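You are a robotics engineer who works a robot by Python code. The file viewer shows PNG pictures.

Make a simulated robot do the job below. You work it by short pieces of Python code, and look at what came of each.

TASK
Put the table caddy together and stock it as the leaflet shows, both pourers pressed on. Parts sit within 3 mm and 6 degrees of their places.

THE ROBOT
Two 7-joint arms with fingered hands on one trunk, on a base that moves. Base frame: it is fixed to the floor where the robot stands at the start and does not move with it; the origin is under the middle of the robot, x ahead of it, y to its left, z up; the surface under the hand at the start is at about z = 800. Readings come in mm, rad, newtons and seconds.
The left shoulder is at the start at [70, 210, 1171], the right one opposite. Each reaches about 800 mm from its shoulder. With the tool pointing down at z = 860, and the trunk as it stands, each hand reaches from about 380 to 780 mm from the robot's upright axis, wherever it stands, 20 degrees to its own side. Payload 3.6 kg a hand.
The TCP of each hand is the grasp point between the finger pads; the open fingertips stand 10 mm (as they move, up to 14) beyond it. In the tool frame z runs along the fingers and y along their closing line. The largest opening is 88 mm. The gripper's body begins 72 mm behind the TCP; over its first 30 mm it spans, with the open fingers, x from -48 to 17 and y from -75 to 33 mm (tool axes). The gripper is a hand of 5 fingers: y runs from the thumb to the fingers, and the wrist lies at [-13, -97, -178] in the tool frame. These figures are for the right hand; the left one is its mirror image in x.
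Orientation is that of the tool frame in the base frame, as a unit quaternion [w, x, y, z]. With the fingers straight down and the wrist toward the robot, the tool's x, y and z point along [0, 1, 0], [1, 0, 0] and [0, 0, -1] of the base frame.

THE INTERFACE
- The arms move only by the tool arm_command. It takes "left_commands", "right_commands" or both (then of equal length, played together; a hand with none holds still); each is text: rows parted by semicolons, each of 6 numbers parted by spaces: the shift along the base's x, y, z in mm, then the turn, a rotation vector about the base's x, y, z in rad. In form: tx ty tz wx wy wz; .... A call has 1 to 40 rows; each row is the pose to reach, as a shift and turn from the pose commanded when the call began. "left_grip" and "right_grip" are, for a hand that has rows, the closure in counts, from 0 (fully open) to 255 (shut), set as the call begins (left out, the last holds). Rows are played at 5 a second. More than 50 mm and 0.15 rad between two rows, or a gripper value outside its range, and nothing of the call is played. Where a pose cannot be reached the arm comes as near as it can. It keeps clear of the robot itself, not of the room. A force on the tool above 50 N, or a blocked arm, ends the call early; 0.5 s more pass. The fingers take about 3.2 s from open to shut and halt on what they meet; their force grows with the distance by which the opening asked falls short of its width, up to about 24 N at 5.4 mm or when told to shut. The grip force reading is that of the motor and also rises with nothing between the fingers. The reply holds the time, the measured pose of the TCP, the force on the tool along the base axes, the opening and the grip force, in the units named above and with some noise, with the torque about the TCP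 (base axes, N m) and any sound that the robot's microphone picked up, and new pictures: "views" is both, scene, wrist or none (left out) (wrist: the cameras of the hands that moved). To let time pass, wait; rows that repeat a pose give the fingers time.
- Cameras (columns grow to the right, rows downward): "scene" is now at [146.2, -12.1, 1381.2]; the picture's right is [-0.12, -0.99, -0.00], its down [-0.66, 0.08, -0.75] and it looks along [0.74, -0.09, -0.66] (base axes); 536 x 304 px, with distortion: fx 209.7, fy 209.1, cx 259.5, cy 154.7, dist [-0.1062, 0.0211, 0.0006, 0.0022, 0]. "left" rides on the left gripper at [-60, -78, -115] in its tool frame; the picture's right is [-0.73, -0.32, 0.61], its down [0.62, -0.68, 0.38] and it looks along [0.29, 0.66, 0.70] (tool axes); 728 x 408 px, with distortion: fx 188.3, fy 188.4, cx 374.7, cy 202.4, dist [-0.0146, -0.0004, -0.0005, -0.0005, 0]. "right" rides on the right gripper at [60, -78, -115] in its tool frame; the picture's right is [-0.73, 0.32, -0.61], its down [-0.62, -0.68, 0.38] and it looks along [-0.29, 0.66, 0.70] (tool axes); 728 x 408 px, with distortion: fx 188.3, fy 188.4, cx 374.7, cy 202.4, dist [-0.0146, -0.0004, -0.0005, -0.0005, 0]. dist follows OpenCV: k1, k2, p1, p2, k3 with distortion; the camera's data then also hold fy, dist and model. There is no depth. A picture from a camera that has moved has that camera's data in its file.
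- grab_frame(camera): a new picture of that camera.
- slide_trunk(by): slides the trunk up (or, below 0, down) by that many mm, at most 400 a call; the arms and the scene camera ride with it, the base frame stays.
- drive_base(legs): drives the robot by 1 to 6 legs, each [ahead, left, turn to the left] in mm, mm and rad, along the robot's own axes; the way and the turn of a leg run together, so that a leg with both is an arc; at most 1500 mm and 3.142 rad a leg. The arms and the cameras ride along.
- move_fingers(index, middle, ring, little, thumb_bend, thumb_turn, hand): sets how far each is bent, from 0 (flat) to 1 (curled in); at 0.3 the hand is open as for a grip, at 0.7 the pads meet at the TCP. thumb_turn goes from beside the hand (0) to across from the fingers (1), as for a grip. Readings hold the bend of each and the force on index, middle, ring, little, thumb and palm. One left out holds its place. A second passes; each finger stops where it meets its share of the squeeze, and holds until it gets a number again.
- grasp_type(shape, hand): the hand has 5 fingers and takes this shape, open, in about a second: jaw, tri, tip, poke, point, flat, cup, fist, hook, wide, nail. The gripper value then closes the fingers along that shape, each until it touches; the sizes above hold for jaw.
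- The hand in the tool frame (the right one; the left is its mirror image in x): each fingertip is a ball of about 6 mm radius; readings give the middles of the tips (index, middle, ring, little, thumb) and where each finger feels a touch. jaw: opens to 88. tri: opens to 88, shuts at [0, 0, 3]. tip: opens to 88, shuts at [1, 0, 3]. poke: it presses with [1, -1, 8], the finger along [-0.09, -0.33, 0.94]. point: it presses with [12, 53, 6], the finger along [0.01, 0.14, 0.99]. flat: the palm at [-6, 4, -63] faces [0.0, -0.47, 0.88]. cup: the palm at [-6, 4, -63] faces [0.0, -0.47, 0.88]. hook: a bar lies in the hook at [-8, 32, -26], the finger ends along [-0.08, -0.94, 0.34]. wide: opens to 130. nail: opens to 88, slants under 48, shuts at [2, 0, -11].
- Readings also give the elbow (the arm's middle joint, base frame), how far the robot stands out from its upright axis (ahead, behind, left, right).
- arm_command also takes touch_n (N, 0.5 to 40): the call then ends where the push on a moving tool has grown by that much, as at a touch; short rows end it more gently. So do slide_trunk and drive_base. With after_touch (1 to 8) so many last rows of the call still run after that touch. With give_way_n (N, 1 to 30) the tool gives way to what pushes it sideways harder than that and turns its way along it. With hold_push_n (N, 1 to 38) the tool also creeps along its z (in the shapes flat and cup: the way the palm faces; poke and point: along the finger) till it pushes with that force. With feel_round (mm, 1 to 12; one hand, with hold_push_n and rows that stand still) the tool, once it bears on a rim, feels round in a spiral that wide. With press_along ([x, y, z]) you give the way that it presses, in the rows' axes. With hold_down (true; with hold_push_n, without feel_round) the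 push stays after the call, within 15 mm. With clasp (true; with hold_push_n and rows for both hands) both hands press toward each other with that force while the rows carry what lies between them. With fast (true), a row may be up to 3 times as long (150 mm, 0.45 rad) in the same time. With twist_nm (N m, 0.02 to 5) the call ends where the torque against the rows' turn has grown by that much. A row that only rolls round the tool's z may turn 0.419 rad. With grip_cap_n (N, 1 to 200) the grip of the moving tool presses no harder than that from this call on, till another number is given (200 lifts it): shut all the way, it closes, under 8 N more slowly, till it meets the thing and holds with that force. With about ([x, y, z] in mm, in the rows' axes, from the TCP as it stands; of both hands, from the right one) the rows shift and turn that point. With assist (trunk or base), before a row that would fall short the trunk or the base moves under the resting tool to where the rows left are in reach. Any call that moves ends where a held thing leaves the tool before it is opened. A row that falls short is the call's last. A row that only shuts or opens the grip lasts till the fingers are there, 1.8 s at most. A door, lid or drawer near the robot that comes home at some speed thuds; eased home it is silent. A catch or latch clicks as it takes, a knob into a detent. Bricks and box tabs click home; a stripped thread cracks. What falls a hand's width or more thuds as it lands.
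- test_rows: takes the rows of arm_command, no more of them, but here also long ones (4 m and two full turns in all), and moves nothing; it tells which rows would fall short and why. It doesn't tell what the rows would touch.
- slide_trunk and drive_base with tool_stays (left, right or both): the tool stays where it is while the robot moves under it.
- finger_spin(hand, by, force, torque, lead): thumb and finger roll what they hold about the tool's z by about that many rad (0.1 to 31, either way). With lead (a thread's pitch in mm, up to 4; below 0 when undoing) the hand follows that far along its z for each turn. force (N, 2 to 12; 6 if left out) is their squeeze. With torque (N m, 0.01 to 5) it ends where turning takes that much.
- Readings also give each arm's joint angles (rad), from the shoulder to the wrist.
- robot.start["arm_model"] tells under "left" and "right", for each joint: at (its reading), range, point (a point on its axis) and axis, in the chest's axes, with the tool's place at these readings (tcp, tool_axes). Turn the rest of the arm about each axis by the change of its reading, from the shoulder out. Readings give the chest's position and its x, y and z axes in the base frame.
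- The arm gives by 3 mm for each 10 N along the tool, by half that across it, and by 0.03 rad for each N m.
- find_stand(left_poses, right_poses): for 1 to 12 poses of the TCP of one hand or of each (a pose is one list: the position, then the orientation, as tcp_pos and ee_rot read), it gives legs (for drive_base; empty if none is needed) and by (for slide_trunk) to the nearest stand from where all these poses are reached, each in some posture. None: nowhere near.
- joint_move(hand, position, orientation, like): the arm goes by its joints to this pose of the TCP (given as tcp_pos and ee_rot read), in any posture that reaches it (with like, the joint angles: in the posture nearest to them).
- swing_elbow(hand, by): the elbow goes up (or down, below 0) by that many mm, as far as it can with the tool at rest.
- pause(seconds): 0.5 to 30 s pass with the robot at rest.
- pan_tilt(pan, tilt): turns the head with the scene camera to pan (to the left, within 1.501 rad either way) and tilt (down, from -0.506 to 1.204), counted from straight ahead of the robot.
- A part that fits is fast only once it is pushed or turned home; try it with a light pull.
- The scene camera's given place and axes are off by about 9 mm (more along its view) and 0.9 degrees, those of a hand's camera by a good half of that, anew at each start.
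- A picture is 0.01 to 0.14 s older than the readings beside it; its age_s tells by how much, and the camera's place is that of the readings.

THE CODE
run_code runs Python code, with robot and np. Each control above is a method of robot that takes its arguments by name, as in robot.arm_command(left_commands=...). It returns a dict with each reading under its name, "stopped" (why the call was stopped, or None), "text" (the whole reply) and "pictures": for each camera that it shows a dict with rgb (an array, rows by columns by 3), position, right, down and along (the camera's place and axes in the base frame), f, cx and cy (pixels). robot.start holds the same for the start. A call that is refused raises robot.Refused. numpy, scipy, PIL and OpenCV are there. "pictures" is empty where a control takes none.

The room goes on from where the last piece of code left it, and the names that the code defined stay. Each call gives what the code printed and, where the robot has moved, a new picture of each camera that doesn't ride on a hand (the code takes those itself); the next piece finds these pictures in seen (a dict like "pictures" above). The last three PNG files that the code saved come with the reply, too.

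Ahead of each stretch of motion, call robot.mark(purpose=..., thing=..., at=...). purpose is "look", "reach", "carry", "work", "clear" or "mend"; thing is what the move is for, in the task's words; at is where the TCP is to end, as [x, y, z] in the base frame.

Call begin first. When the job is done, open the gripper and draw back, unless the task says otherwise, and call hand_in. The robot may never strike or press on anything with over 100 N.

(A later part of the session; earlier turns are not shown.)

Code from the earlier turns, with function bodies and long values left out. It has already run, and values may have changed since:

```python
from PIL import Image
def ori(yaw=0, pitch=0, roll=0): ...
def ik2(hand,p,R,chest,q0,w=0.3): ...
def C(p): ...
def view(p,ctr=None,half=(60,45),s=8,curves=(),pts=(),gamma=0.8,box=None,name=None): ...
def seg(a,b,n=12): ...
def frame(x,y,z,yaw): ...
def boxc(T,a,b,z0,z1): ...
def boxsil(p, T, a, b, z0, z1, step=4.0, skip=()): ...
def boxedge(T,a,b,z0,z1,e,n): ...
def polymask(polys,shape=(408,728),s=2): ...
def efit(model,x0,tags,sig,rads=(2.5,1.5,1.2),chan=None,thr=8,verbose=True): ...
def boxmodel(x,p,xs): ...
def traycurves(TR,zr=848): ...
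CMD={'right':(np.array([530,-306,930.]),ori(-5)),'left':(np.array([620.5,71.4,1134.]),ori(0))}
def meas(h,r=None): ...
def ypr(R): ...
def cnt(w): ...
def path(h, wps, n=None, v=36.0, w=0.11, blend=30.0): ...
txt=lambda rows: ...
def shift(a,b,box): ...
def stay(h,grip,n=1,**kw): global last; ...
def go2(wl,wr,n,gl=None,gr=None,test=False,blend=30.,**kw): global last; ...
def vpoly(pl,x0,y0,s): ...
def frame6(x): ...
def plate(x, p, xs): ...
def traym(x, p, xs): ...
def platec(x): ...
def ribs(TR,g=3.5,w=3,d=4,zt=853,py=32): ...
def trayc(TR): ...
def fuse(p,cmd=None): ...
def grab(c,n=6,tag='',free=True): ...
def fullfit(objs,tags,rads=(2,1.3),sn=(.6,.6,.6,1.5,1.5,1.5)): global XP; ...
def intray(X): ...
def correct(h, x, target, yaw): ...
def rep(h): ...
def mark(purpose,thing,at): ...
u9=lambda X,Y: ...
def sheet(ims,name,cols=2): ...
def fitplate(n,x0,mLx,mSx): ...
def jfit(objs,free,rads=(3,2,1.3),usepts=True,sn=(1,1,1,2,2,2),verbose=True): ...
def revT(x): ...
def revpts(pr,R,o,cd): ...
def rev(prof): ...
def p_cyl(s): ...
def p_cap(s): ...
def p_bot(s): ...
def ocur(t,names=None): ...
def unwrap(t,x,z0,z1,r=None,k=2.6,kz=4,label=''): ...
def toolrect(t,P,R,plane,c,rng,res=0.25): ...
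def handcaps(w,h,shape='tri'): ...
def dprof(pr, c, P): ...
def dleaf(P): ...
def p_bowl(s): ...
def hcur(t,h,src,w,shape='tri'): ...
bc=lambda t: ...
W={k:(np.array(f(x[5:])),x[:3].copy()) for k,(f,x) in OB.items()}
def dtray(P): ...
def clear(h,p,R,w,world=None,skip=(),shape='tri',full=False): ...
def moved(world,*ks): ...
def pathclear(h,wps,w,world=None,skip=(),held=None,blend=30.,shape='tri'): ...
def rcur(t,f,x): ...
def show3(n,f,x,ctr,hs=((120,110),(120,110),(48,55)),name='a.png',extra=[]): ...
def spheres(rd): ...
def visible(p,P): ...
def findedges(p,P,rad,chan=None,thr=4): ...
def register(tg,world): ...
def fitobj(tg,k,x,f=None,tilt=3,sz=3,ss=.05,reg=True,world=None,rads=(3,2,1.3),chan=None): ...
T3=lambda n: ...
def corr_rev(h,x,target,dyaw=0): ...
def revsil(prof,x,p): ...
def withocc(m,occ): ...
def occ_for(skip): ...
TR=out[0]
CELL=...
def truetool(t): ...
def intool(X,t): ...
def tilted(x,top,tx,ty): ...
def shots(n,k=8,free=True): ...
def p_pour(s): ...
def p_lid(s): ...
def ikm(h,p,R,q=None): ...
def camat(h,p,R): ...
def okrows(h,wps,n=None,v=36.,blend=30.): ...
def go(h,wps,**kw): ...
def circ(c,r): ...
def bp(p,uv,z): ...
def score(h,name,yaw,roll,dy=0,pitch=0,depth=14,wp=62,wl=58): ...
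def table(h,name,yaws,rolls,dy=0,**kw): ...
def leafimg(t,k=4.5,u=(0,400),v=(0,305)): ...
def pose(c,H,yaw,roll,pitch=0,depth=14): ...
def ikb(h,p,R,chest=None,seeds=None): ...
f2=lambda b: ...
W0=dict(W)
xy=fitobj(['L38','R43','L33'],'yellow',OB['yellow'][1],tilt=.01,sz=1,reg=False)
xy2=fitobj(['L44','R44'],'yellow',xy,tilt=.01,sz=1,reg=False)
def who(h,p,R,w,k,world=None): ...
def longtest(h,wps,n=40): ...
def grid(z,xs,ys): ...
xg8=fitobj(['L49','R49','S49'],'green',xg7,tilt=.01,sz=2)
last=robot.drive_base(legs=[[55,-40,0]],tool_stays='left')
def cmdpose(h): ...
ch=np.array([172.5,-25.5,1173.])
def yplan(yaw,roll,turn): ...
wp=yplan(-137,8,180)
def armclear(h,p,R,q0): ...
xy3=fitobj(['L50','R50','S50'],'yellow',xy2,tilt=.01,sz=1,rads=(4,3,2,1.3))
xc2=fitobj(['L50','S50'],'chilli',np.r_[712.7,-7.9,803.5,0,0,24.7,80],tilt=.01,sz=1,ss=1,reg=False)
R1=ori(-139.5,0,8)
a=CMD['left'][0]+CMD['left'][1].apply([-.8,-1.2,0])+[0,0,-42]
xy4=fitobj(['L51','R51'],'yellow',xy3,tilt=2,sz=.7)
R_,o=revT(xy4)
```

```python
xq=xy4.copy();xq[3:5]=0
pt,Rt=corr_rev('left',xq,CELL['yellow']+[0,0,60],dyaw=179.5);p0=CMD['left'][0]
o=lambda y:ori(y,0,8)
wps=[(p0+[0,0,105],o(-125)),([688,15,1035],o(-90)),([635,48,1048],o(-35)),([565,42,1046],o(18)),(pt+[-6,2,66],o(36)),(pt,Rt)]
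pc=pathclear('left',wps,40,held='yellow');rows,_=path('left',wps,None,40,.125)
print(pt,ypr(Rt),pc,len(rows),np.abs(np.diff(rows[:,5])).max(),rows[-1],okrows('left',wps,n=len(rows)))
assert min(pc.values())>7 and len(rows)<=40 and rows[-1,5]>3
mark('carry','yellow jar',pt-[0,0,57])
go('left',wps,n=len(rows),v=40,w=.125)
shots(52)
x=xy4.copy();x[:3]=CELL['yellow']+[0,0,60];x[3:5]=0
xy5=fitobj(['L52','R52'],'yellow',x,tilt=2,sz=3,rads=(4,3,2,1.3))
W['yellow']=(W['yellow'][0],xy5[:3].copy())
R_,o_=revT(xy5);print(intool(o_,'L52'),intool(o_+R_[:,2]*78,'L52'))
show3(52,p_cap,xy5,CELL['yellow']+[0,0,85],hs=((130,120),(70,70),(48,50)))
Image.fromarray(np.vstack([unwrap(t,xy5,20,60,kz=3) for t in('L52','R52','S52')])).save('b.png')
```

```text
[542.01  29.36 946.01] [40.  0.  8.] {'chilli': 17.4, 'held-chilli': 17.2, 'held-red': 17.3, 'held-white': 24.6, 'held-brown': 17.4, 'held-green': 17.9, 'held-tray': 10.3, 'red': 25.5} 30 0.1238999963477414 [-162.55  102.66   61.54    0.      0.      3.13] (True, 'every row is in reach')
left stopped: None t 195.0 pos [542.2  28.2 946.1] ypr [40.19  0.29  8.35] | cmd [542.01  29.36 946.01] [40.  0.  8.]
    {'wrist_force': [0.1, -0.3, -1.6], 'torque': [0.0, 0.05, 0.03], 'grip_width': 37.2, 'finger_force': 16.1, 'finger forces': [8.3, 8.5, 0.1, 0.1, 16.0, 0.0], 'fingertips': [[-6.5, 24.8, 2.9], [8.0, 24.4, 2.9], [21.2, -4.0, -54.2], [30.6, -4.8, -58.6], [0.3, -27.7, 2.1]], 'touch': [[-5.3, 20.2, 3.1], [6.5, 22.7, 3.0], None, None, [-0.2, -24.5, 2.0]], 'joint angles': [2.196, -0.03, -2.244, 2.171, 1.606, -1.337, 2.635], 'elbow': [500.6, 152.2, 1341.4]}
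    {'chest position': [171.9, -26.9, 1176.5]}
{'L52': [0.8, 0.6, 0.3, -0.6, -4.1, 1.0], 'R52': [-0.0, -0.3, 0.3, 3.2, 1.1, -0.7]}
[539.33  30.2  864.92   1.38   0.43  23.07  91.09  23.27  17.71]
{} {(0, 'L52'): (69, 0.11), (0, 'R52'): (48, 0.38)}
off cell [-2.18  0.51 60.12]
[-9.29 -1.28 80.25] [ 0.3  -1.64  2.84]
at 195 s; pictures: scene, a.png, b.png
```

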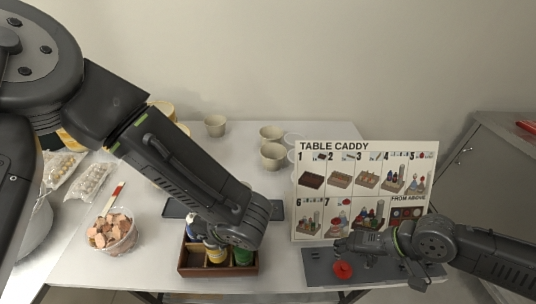

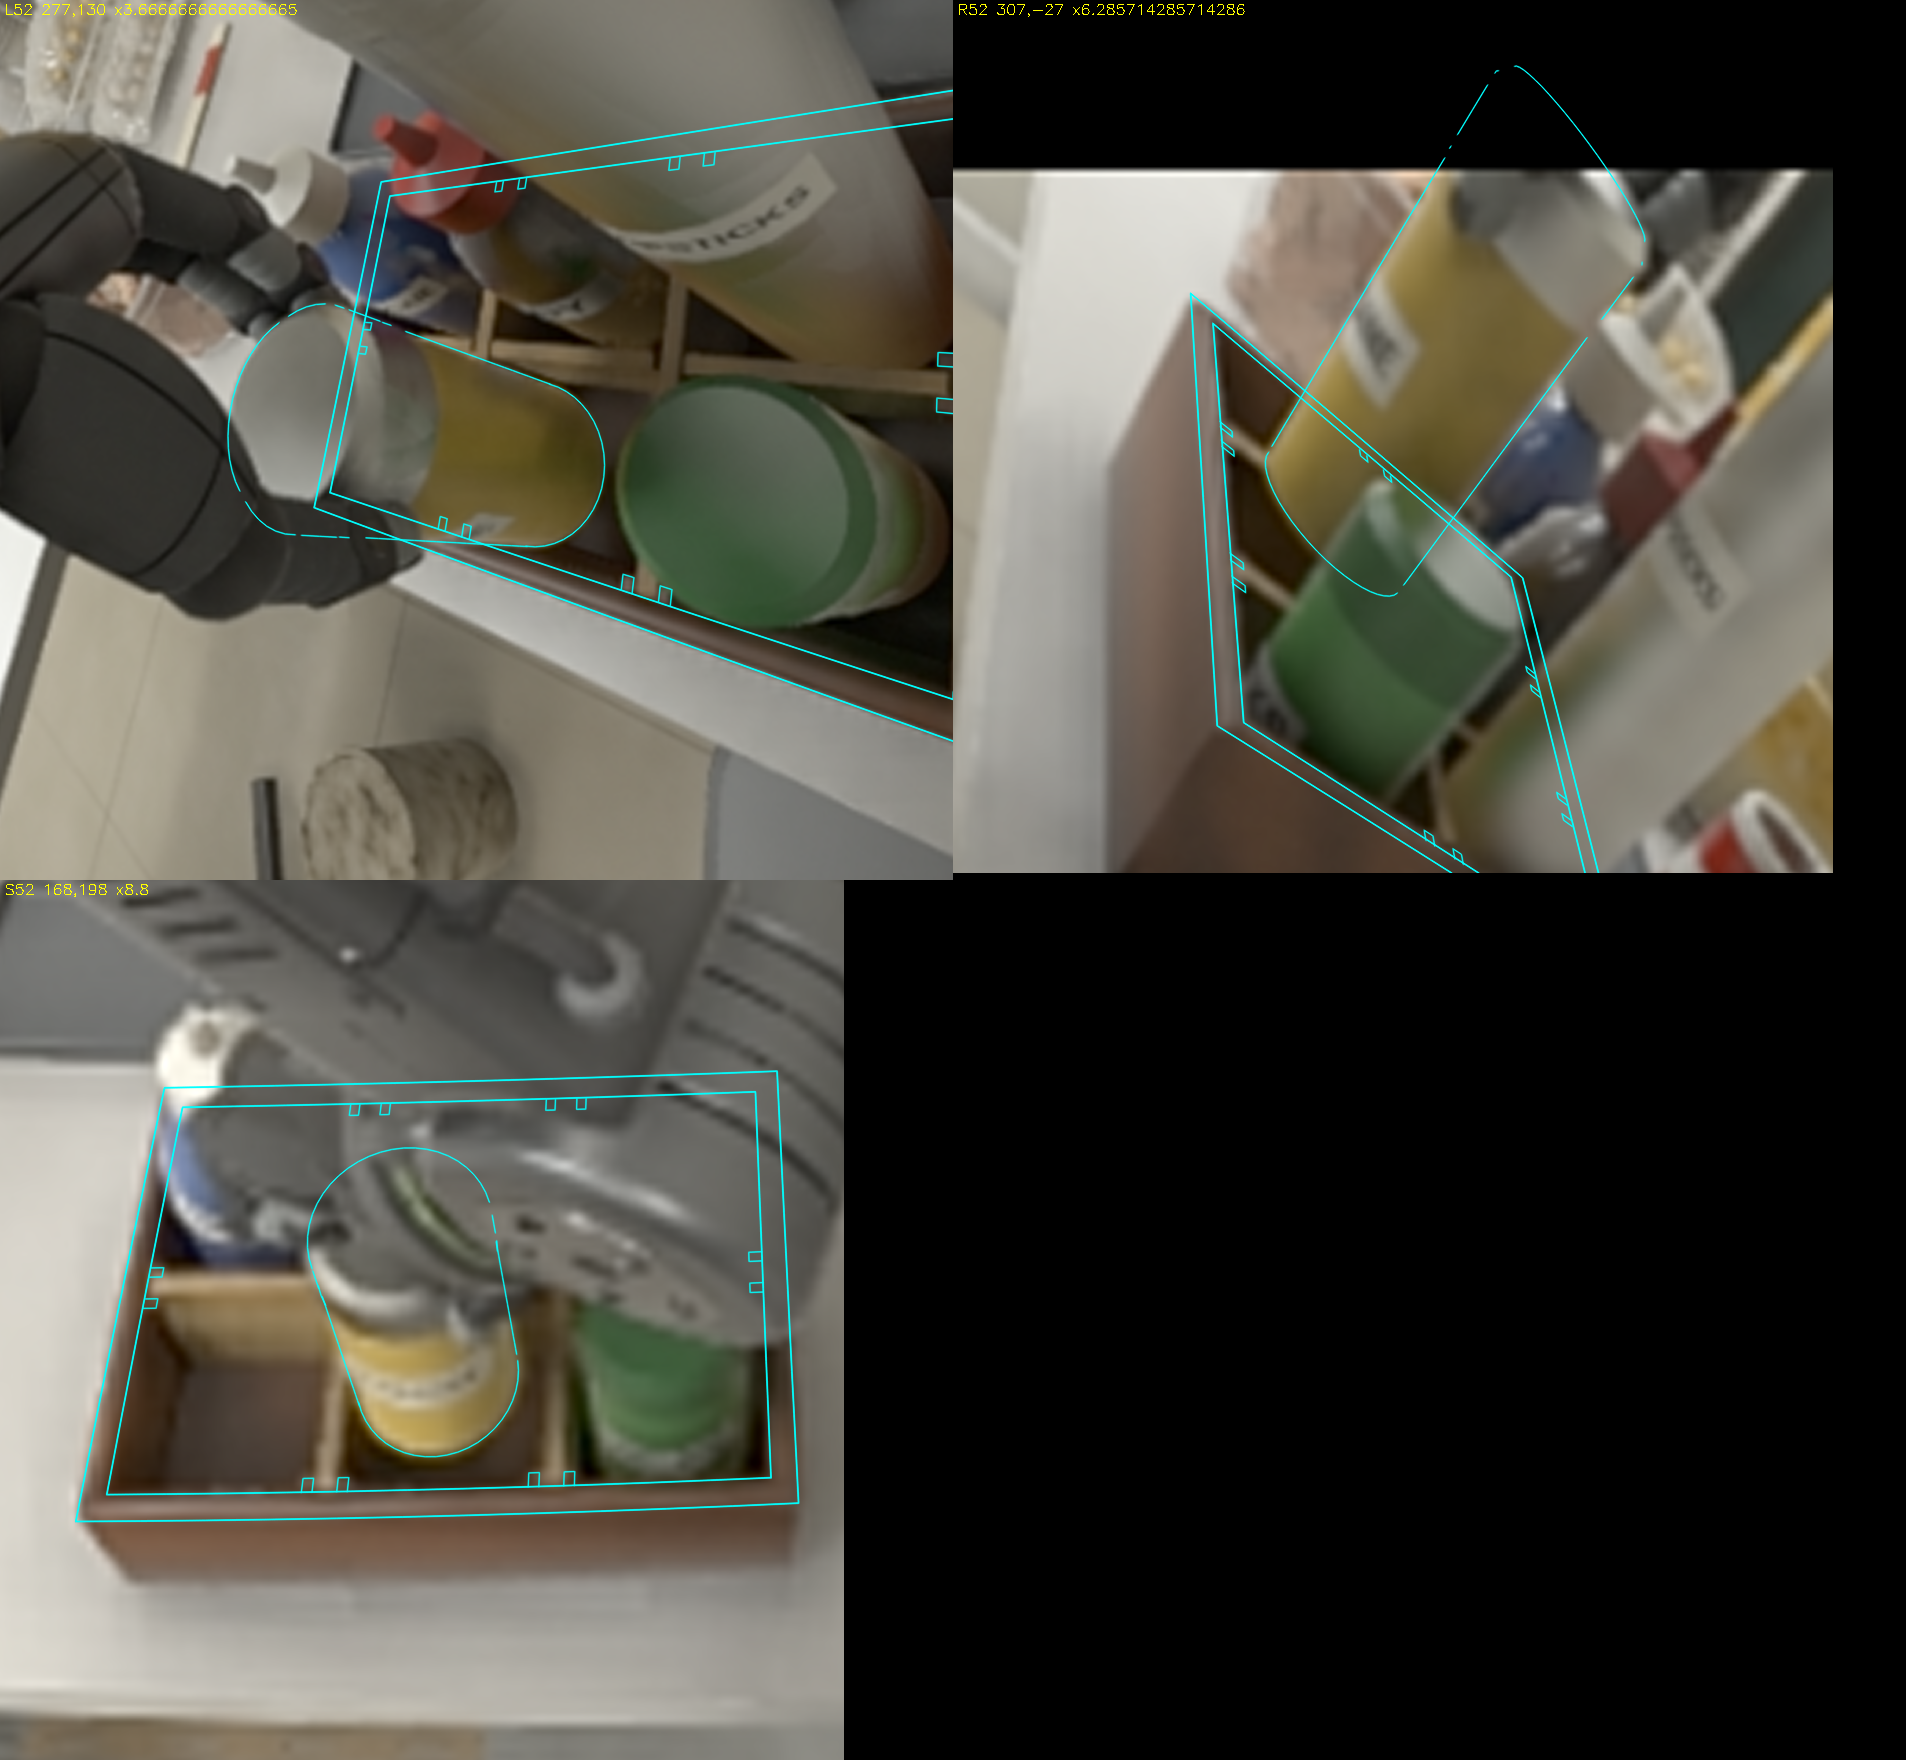

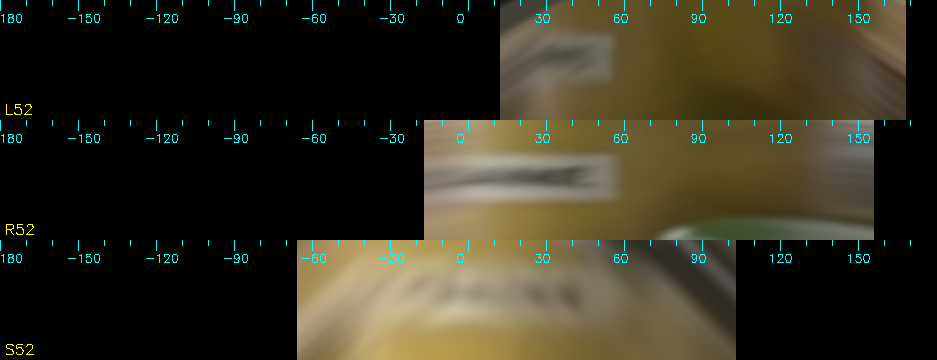

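```python
x=xy5.copy();x[3:5]=0.3,0.2
xy6=fitobj(['L52','R52','S52'],'yellow',x,tilt=.7,sz=2)
R_,o_=revT(xy6);print(intool(o_,'L52'),intool(o_+R_[:,2]*78,'L52'),truetool('L52')[0],shift('L51','L52',(365,220,398,255)))
sheet([view(C('S52'),CELL['yellow']+[0,0,85],(25,25),16,rcur('S52',p_cap,xy6)+trayc(TR),gamma=.8),view(C('L52'),box=(330,200,460,290),s=8,curves=rcur('L52',p_cap,xy6),gamma=.6)],'a.png')
```

```text
{'L52': [0.8, 0.6, 0.3, -0.7, -4.2, 1.0], 'R52': [0.0, -0.3, 0.3, 3.0, 1.1, -0.9], 'S52': [-0.1, -0.4, -0.2, -0.2, -0.7, -0.6]}
[539.37  30.12 865.     1.35   0.39  23.08  91.09  23.29  17.71]
{} {(0, 'L52'): (67, 0.12), (0, 'R52'): (48, 0.37), (0, 'S52'): (42, 0.19)}
off cell [-2.14  0.44 60.2 ]
[-9.36 -1.29 80.18] [ 0.31 -1.66  2.78] [541.62  28.81 945.69] [ -2.72 -11.23]
scaled a.png 0.9615384615384616
at 195 s; pictures: a.png
```

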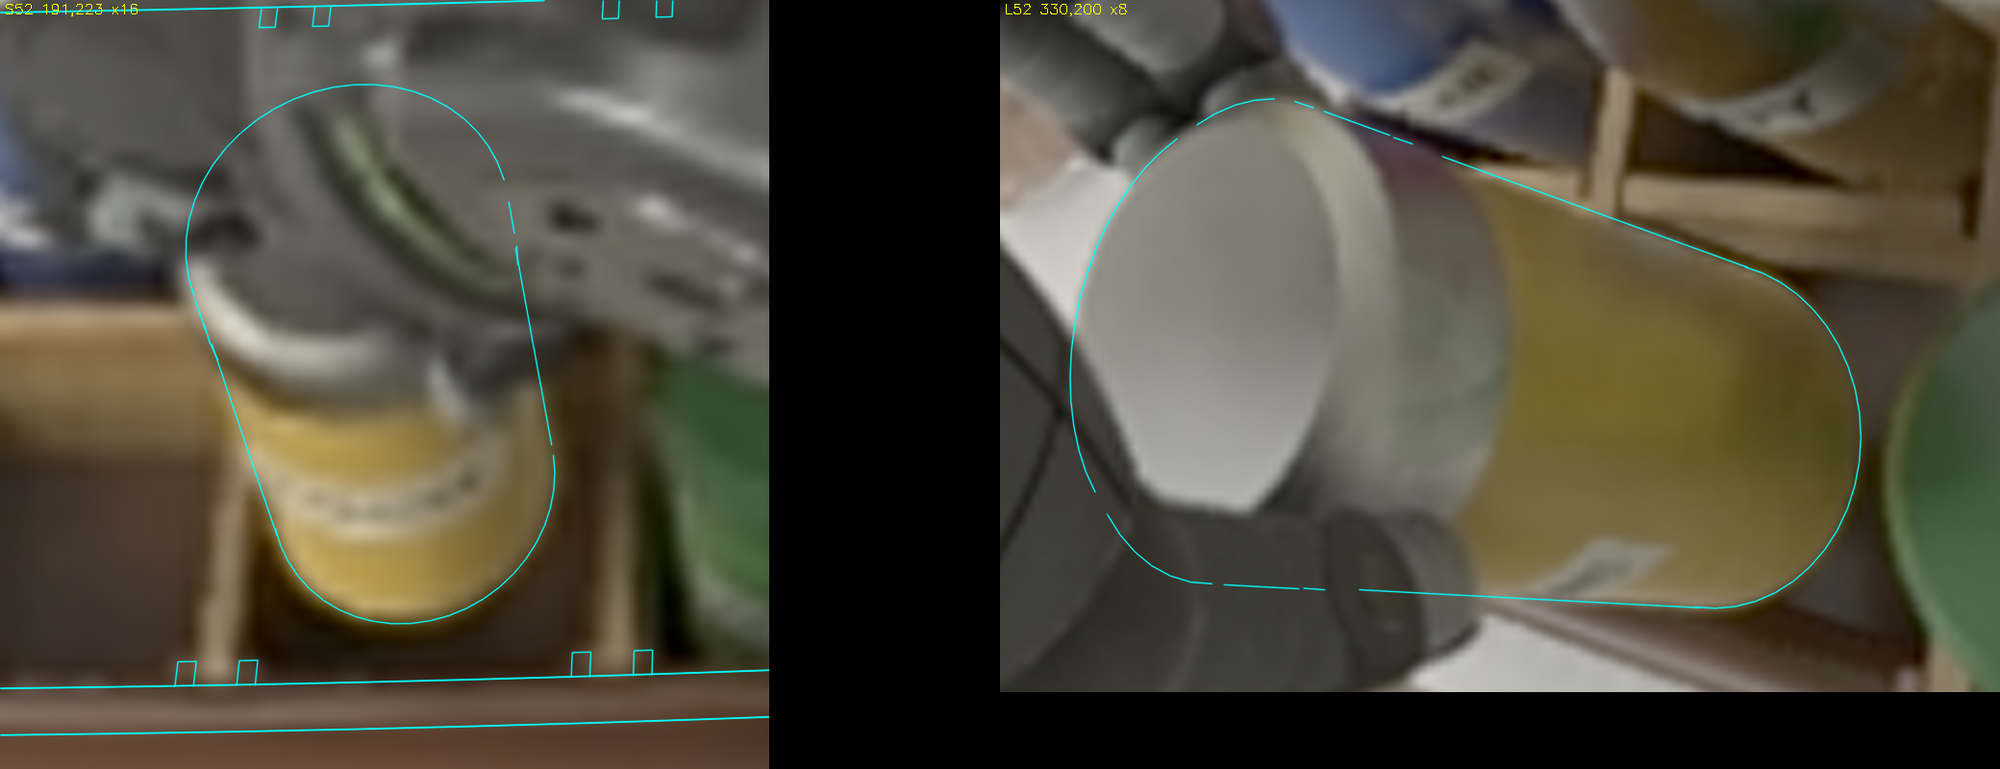

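```python
p1,R1=corr_rev('left',xy6,CELL['yellow']+[-.3,0,53],dyaw=2);p2,_=corr_rev('left',xy6,CELL['yellow']+[-.3,0,0.3],dyaw=2)
print(p1,p2,ypr(R1),clear('left',p2,R1,54,skip=('yellow',),full=True))
go('left',[(p1,R1),(p2,None)],n=12,blend=4,touch_n=3.5)
shots(53,free=False)
x=xy6.copy();x[:3]=CELL['yellow']+[0,0,2];x[3:5]=0
xy7=fitobj(['L53','R53','S53'],'yellow',x,tilt=.5,sz=2)
W['yellow']=(W['yellow'][0],xy7[:3].copy())
P_,R_=truetool('L53');print('by hand',intray(P_+R_.apply([-9.36,-1.29,80.18]))-intray(CELL['yellow']))
show3(53,p_cap,xy7,CELL['yellow']+[0,0,65],hs=((130,120),(70,70),(40,40)))
```

```text
[543.22  30.77 938.82] [543.22  30.77 886.12] [41.99 -0.57  6.72] {'blue': 19.8, 'brown': 10.5, 'green': 14.8, 'white': 27.8, 'red': 12.3, 'tray': 21.5}
left stopped: stopped in row 12 (left hand): the force on the tool changed by as much as was asked; the commanded pose now lies on the row's line, as far along as the tool got t 198.8 pos [543.7  30.2 889.3] ypr [42.28 -0.23  7.04] | cmd [543.22  30.77 889.31] [41.99 -0.57  6.72]
    {'wrist_force': [-0.2, -0.4, 0.1], 'torque': [0.01, -0.03, -0.01], 'grip_width': 36.7, 'finger_force': 15.6, 'finger forces': [7.6, 8.3, 0.0, 0.1, 15.9, 0.0], 'fingertips': [[-8.0, 24.1, 2.0], [6.9, 23.9, 3.0], [21.2, -4.0, -54.2], [30.6, -4.8, -58.6], [0.3, -27.7, 2.1]], 'touch': [[-7.2, 20.8, 3.2], [6.0, 21.3, 3.1], None, None, [0.2, -24.9, 1.8]], 'joint angles': [1.967, -0.014, -2.279, 2.121, 1.424, -1.408, 2.758], 'elbow': [530.2, 160.8, 1275.6]}
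    {'chest position': [172.6, -26.6, 1174.5]}
{'L53': [0.2, -0.2, -0.4, 1.7, -5.3, 0.6], 'R53': [0.1, -0.4, 0.5, 2.3, 1.5, -0.2], 'S53': [0.1, -0.3, -0.5, -0.3, -0.2, 0.1]}
[541.25  31.29 807.82   0.15   0.43  23.09  91.09  23.29  17.71]
{} {(0, 'L53'): (25, 0.26), (0, 'R53'): (27, 0.26), (0, 'S53'): (12, 0.57)}
off cell [-0.33  1.72  3.02]
by hand [0.42 0.59 3.84]
at 199 s; pictures: scene, a.png
```

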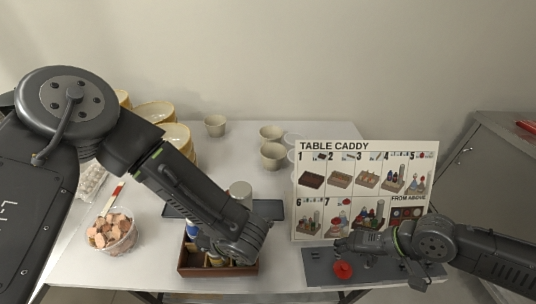

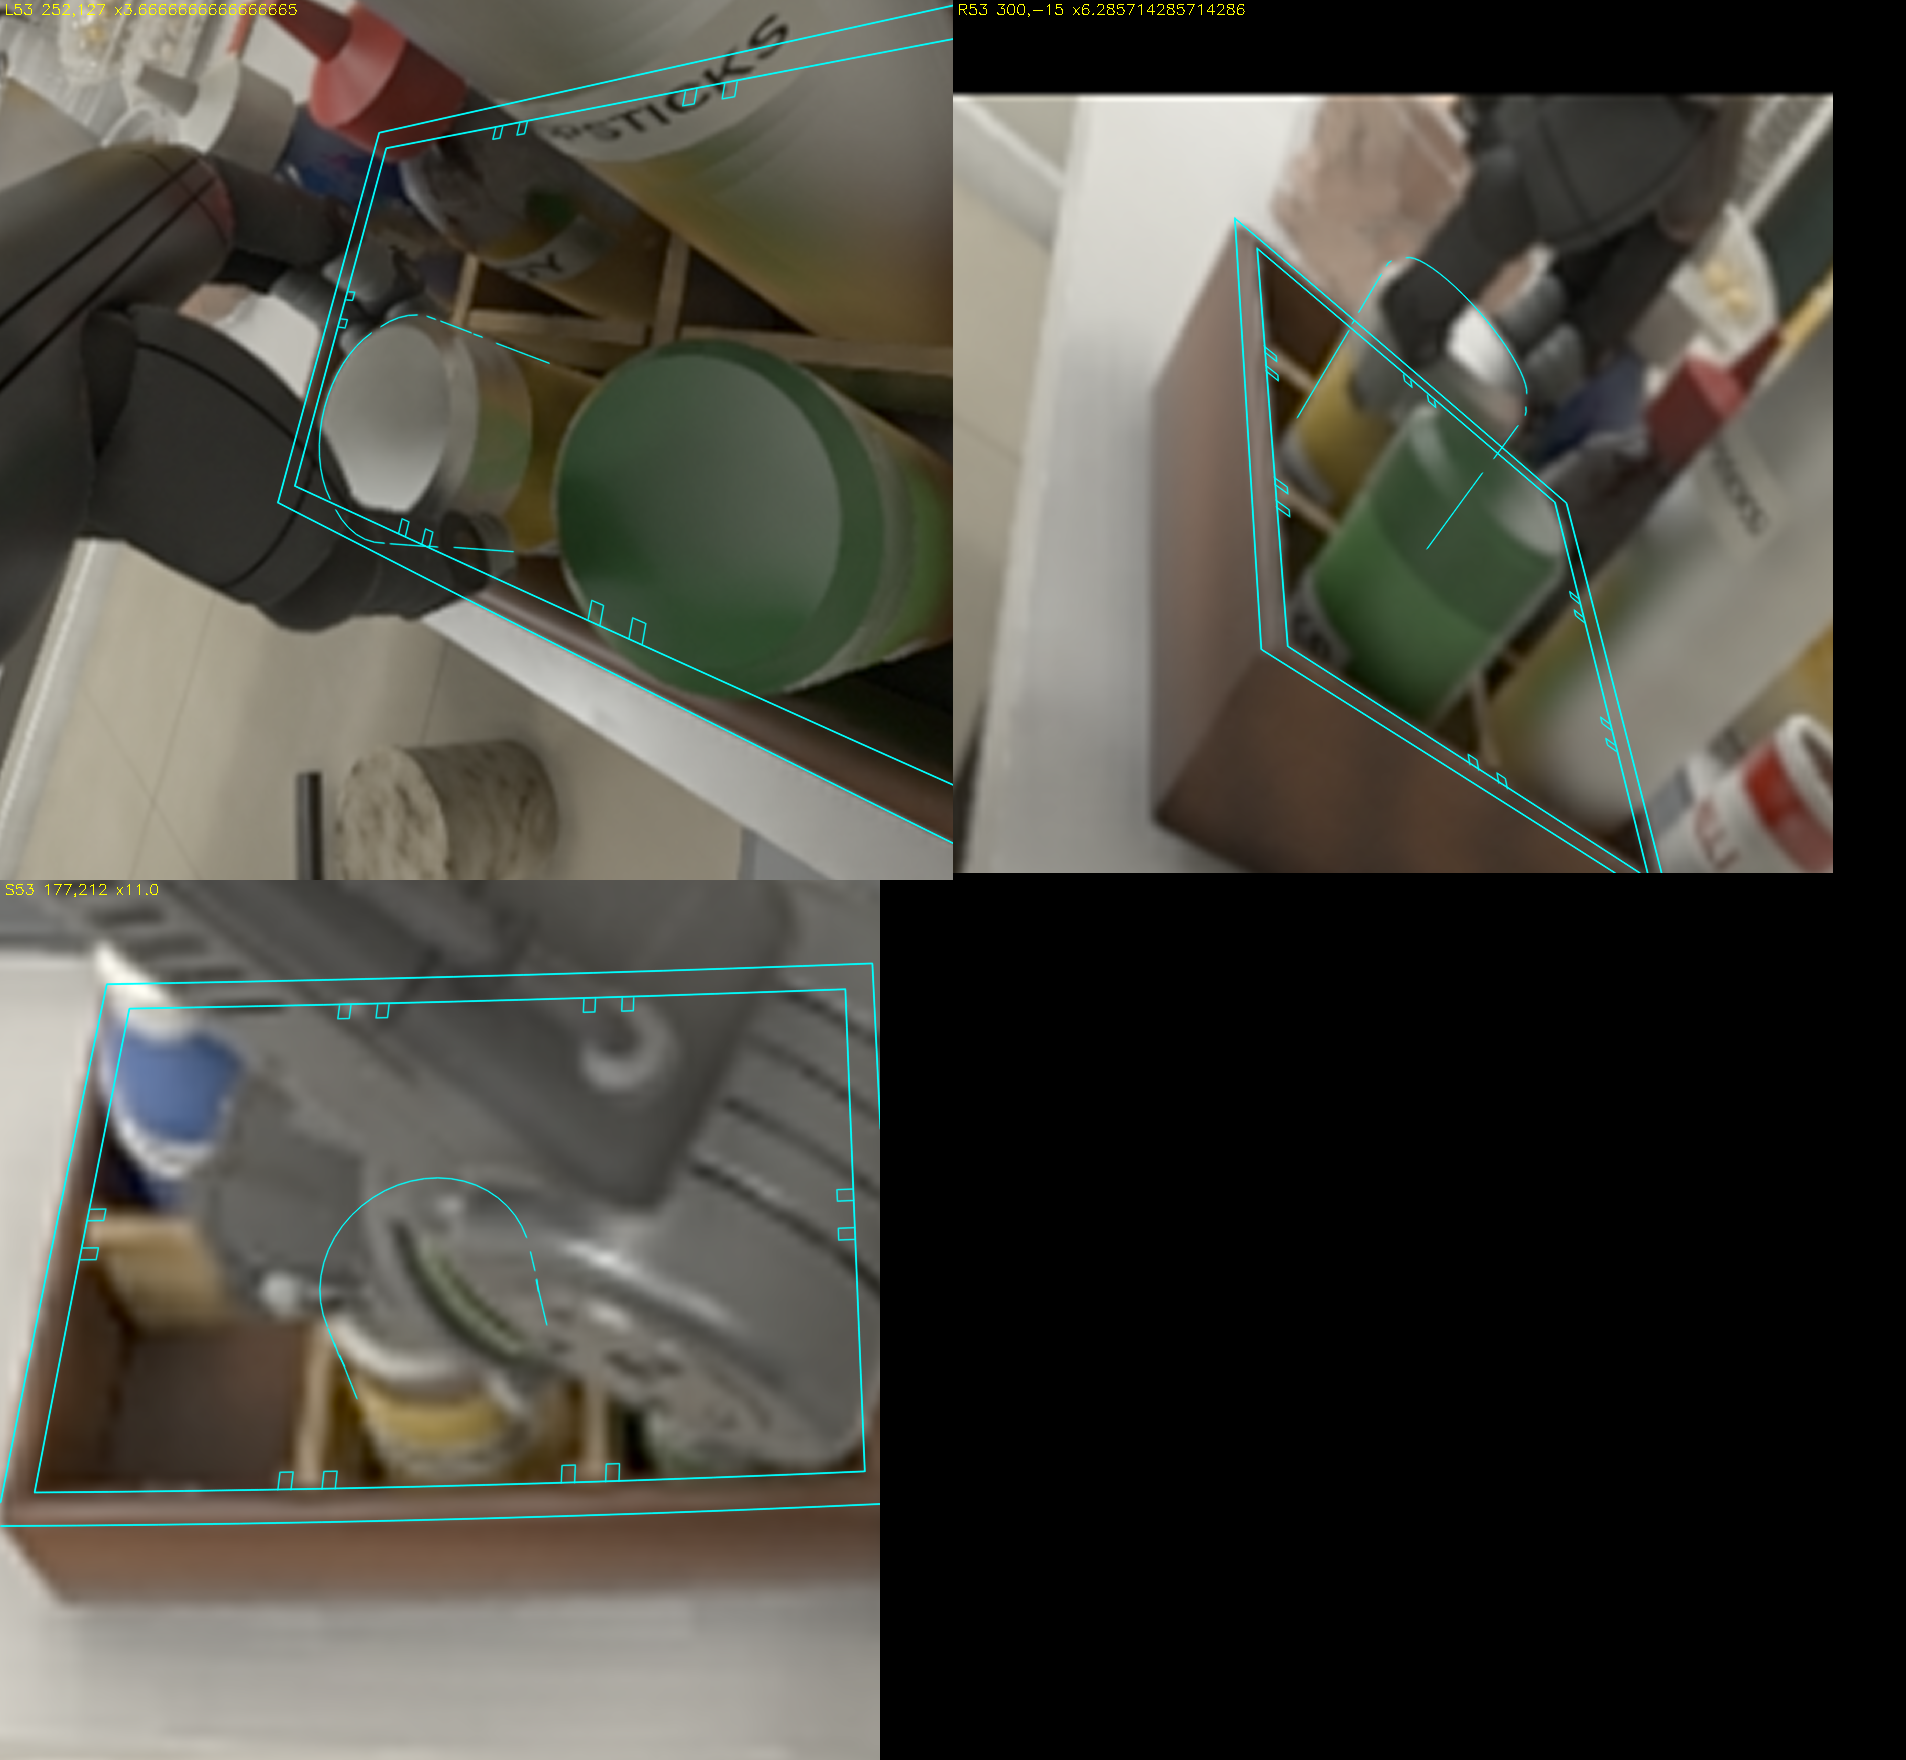

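```python
p=CMD['left'][0]+[-.6,-1.3,0]
mark('clear','yellow jar',p)
go('left',[(p,None)],n=1,hold=6,grip=cnt(56))
shots(54)
xy8=fitobj(['L54','R54','S54'],'yellow',np.r_[xy7[:3]-[0,1,0],0,0,xy7[5:]],tilt=.01,sz=1)
W['yellow']=(W['yellow'][0],xy8[:3].copy())
xc3=fitobj(['L50','L51','R44','R50','S49','L49'],'chilli',xc2,tilt=.01,sz=1,ss=.5,reg=False,world=W0|{'chilli':W['chilli']})
Image.fromarray(np.vstack([unwrap(t,xc3,20,60,kz=3) for t in('R44','R45','R50','L49','L25','L28','R2','L27')])).save('b.png')
sheet([view(C('L54'),box=(300,180,460,310),s=6,curves=rcur('L54',p_cap,xy8),gamma=.6)],'a.png',1)
```

```text
left stopped: None t 200.9 pos [542.9  29.1 889.7] ypr [42.37 -0.13  6.84] | cmd [542.62  29.47 889.31] [41.99 -0.57  6.72]
    {'wrist_force': [-0.1, -0.5, -0.3], 'mean force': [0.13, 0.09, -0.05], 'torque': [-0.02, 0.02, -0.03], 'grip_width': 55.5, 'finger_force': 0.0, 'finger forces': [0.1, 0.0, 0.0, 0.0, 0.0, 0.0], 'fingertips': [[-7.2, 34.0, 3.4], [6.6, 33.5, 3.4], [20.8, -6.3, -46.1], [30.9, -5.2, -52.2], [2.0, -35.1, 2.5]], 'joint angles': [1.965, -0.016, -2.276, 2.121, 1.426, -1.41, 2.761], 'elbow': [529.3, 156.1, 1275.6]}
    {'chest position': [172.5, -26.6, 1174.6]}
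{'L54': [0.6, 0.2, 0.3, -0.1, -4.1, -0.4], 'R54': [-0.0, -0.3, 0.3, 3.2, 1.3, -0.8], 'S54': [0.1, -0.3, -0.5, -0.2, -0.2, 0.1]}
[540.31  28.88 807.8    0.     0.    23.1   91.09  23.3   17.71]
{} {(0, 'L54'): (26, 0.11), (0, 'R54'): (30, 0.17), (0, 'S54'): (13, 0.4)}
off cell [-1.13 -0.74  3.  ]
[712.96  -8.12 804.62   0.     0.    24.78  79.9 ]
{} {(0, 'L50'): (82, 0.19), (0, 'L51'): (84, 0.12), (0, 'R44'): (62, 0.18), (0, 'R50'): (30, 0.24), (0, 'S49'): (37, 0.23), (0, 'L49'): (65, 0.24)}
off cell [173.43 -91.05  -0.18]
at 201 s; pictures: scene, b.png, a.png
```

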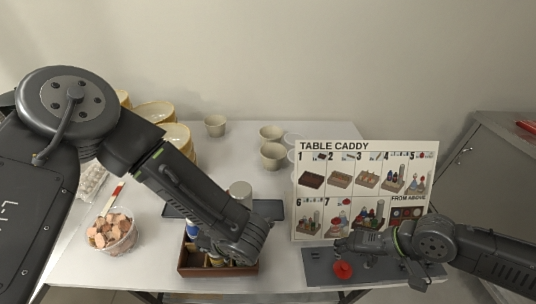

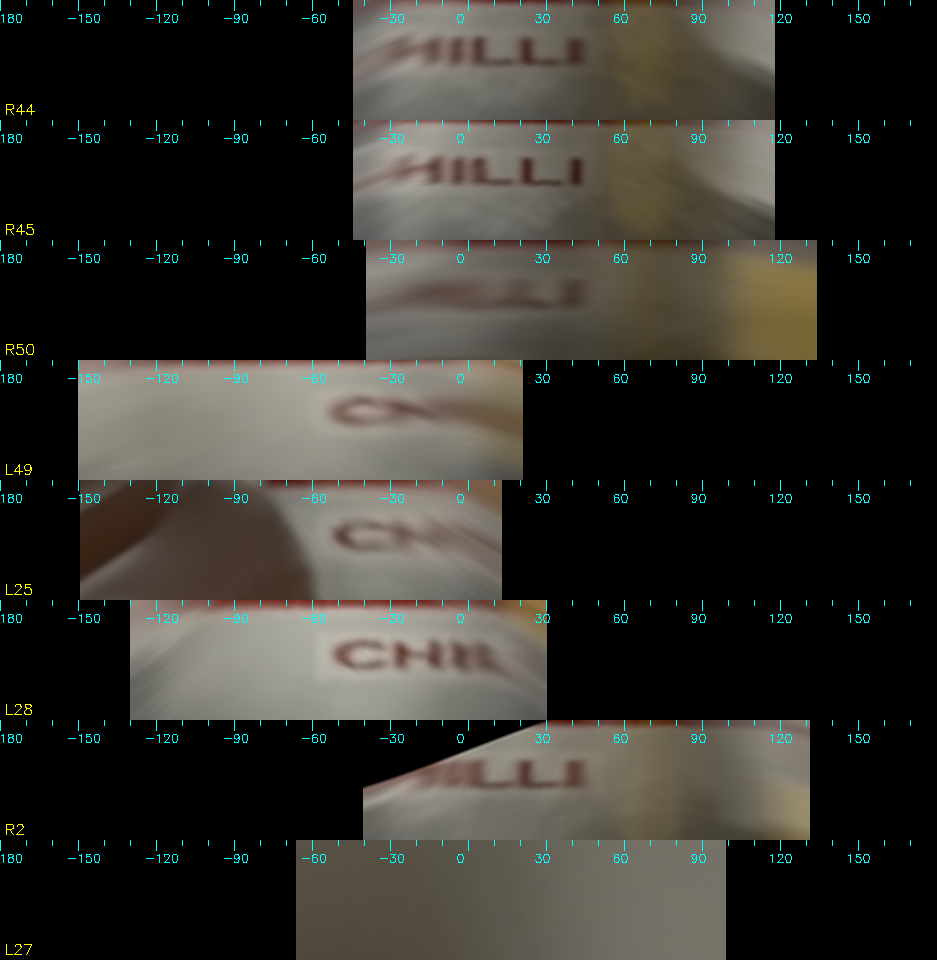

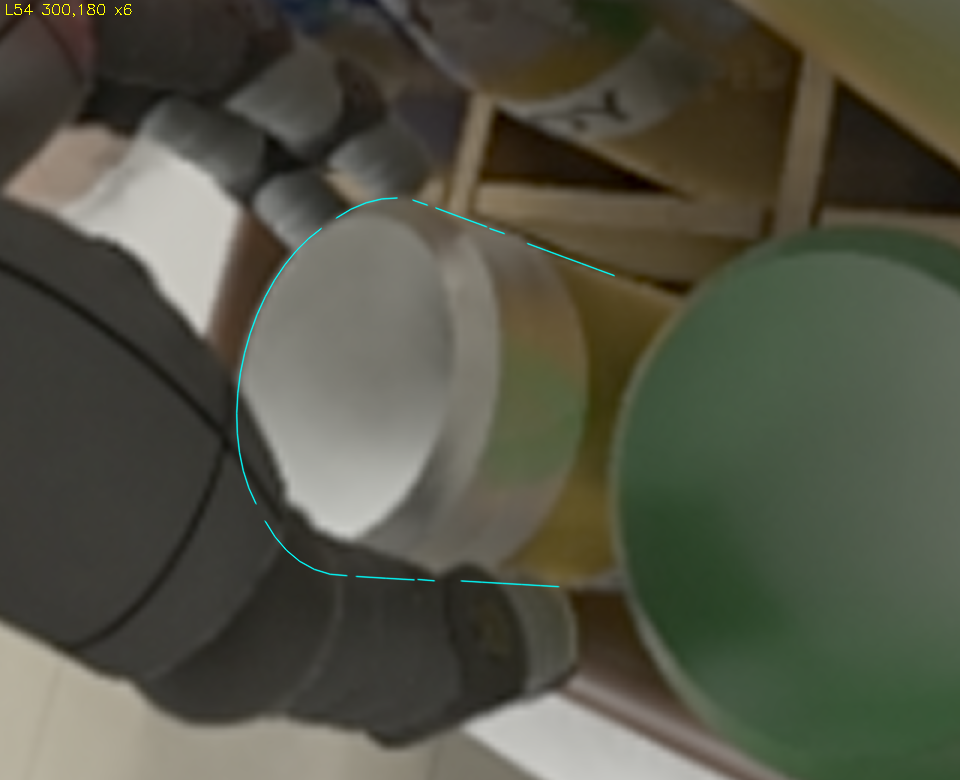

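```python
xc3[2]=803.6;W['chilli']=(np.array(p_cyl([24.9,80.3])),xc3[:3].copy())
res=[]
for yaw in list(range(-60,-43,2))+list(range(-154,-133,4)):
    for roll in (range(-8,9,2) if yaw>-100 else (4,8,12)):
        for pitch in(0,3):
            c1=clear('left',*pose(xc3[:3],80,yaw,roll,pitch,13),62,skip=('chilli',))
            c2=min(clear('left',*pose(CELL['chilli']+[0,0,3+d],80,yaw+3.5,roll,pitch,13),58,skip=('chilli',)) for d in(0,15,30,50))
            res.append((min(c1[0],c2[0]),yaw,roll,pitch,c1,c2))
res.sort(reverse=True)
for r in [r for r in res if r[1]<-100][:6]+[r for r in res if r[1]>-100][:6]:print(r)
```

```text
(12.6, -146, 12, 3, (35.7, 'tray'), (12.6, 'yellow'))
(12.6, -146, 12, 0, (34.0, 'tray'), (12.6, 'yellow'))
(12.5, -146, 8, 3, (36.0, 'tray'), (12.5, 'yellow'))
(12.5, -146, 8, 0, (34.7, 'tray'), (12.5, 'yellow'))
(11.6, -150, 12, 3, (34.8, 'tray'), (11.6, 'blue'))
(11.6, -150, 12, 0, (33.0, 'tray'), (11.6, 'blue'))
(8.7, -54, -6, 3, (32.8, 'red'), (8.7, 'white'))
(8.6, -52, -2, 3, (23.5, 'tube'), (8.6, 'blue'))
(8.6, -54, -4, 3, (30.0, 'red'), (8.6, 'yellow'))
(8.4, -52, 0, 3, (20.3, 'tube'), (8.4, 'yellow'))
(8.3, -50, 4, 3, (10.6, 'tube'), (8.3, 'yellow'))
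(8.2, -52, 0, 0, (15.8, 'tube'), (8.2, 'yellow'))
at 201 s; pictures: none, as the robot has not moved
```

```python
ac,Rc_=pose(xc3[:3],80,-52.5,-1.5,2,13);p0=CMD['left'][0]
wps=[(p0+[-1,0,55],None),([560,45,985],ori(20,0,5)),([650,40,985],ori(-40,1,0)),(ac+[-4,4,85],Rc_),(ac+[0,0,36],None)]
pc=pathclear('left',wps,56);print(pc,okrows('left',wps+[(ac,None)]))
assert min(pc.values())>2.5
mark('reach','chilli pot',ac)
go('left',wps,v=38,w=.12,grip=cnt(63))
shots(55)
xc4=fitobj(['L55','R55'],'chilli',xc3,tilt=.01,sz=.7,ss=.3)
xy9=fitobj(['L55','R55','S55'],'yellow',xy8,tilt=.01,sz=1,reg=False)
print(intool(xc4[:3]+[0,0,67+36],'L55'))
sheet([view(C(t),xc4[:3]+[0,0,70],hf,900/(2*hf[1]),rcur(t,p_cyl,xc4)+trayc(TR),gamma=.8) for t,hf in(('L55',(120,100)),('R55',(50,60)))],'a.png')
Image.fromarray(np.vstack([unwrap('L55',xc4,20,60,kz=3),unwrap('S55',xy9,20,60,kz=3),unwrap('S55',xg8,20,60,kz=3)])).save('b.png')
```

```text
{'blue': 21.7, 'brown': 11.3, 'yellow': 2.7, 'green': 15.1, 'white': 28.6, 'red': 12.1, 'tray': 26.6, 'tube': 21.7, 'chilli': 18.0} (True, 'every row is in reach')
left stopped: None t 205.4 pos [713.   -9.2 908.1] ypr [-52.01   2.23  -1.62] | cmd [712.96  -7.99 909.6 ] [-52.5   2.   -1.5]
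    {'wrist_force': [-0.4, -0.2, 0.7], 'torque': [0.02, 0.0, 0.02], 'grip_width': 61.9, 'finger_force': 0.1, 'finger forces': [0.1, 0.0, 0.0, 0.1, 0.0, 0.1], 'fingertips': [[-8.2, 37.1, 3.8], [7.3, 37.9, 2.7], [20.8, -6.3, -46.1], [30.8, -7.0, -52.2], [0.1, -37.6, 1.7]], 'joint angles': [1.785, 0.471, -2.164, 1.682, 1.445, -0.396, 0.435], 'elbow': [521.0, 304.0, 1220.8]}
    {'chest position': [171.6, -26.4, 1175.7]}
{'L55': [0.4, 0.0, -0.3, -0.1, 0.5, -0.1], 'R55': [-0.1, -0.4, 0.5, 3.1, 1.1, -0.8]}
[712.31  -8.48 803.27   0.     0.    24.49  79.45]
{} {(0, 'L55'): (63, 0.28), (0, 'R55'): (64, 0.53)}
off cell [172.8  -91.45  -1.53]
[540.25  28.62 807.63   0.     0.    23.1   91.09  23.28  17.71]
{} {(0, 'R55'): (43, 0.19), (0, 'S55'): (50, 0.15)}
off cell [-1.17 -1.01  2.83]
[ 0.09 -0.23  2.47]
scaled a.png 0.9259259259259259
at 205 s; pictures: scene, a.png, b.png
```

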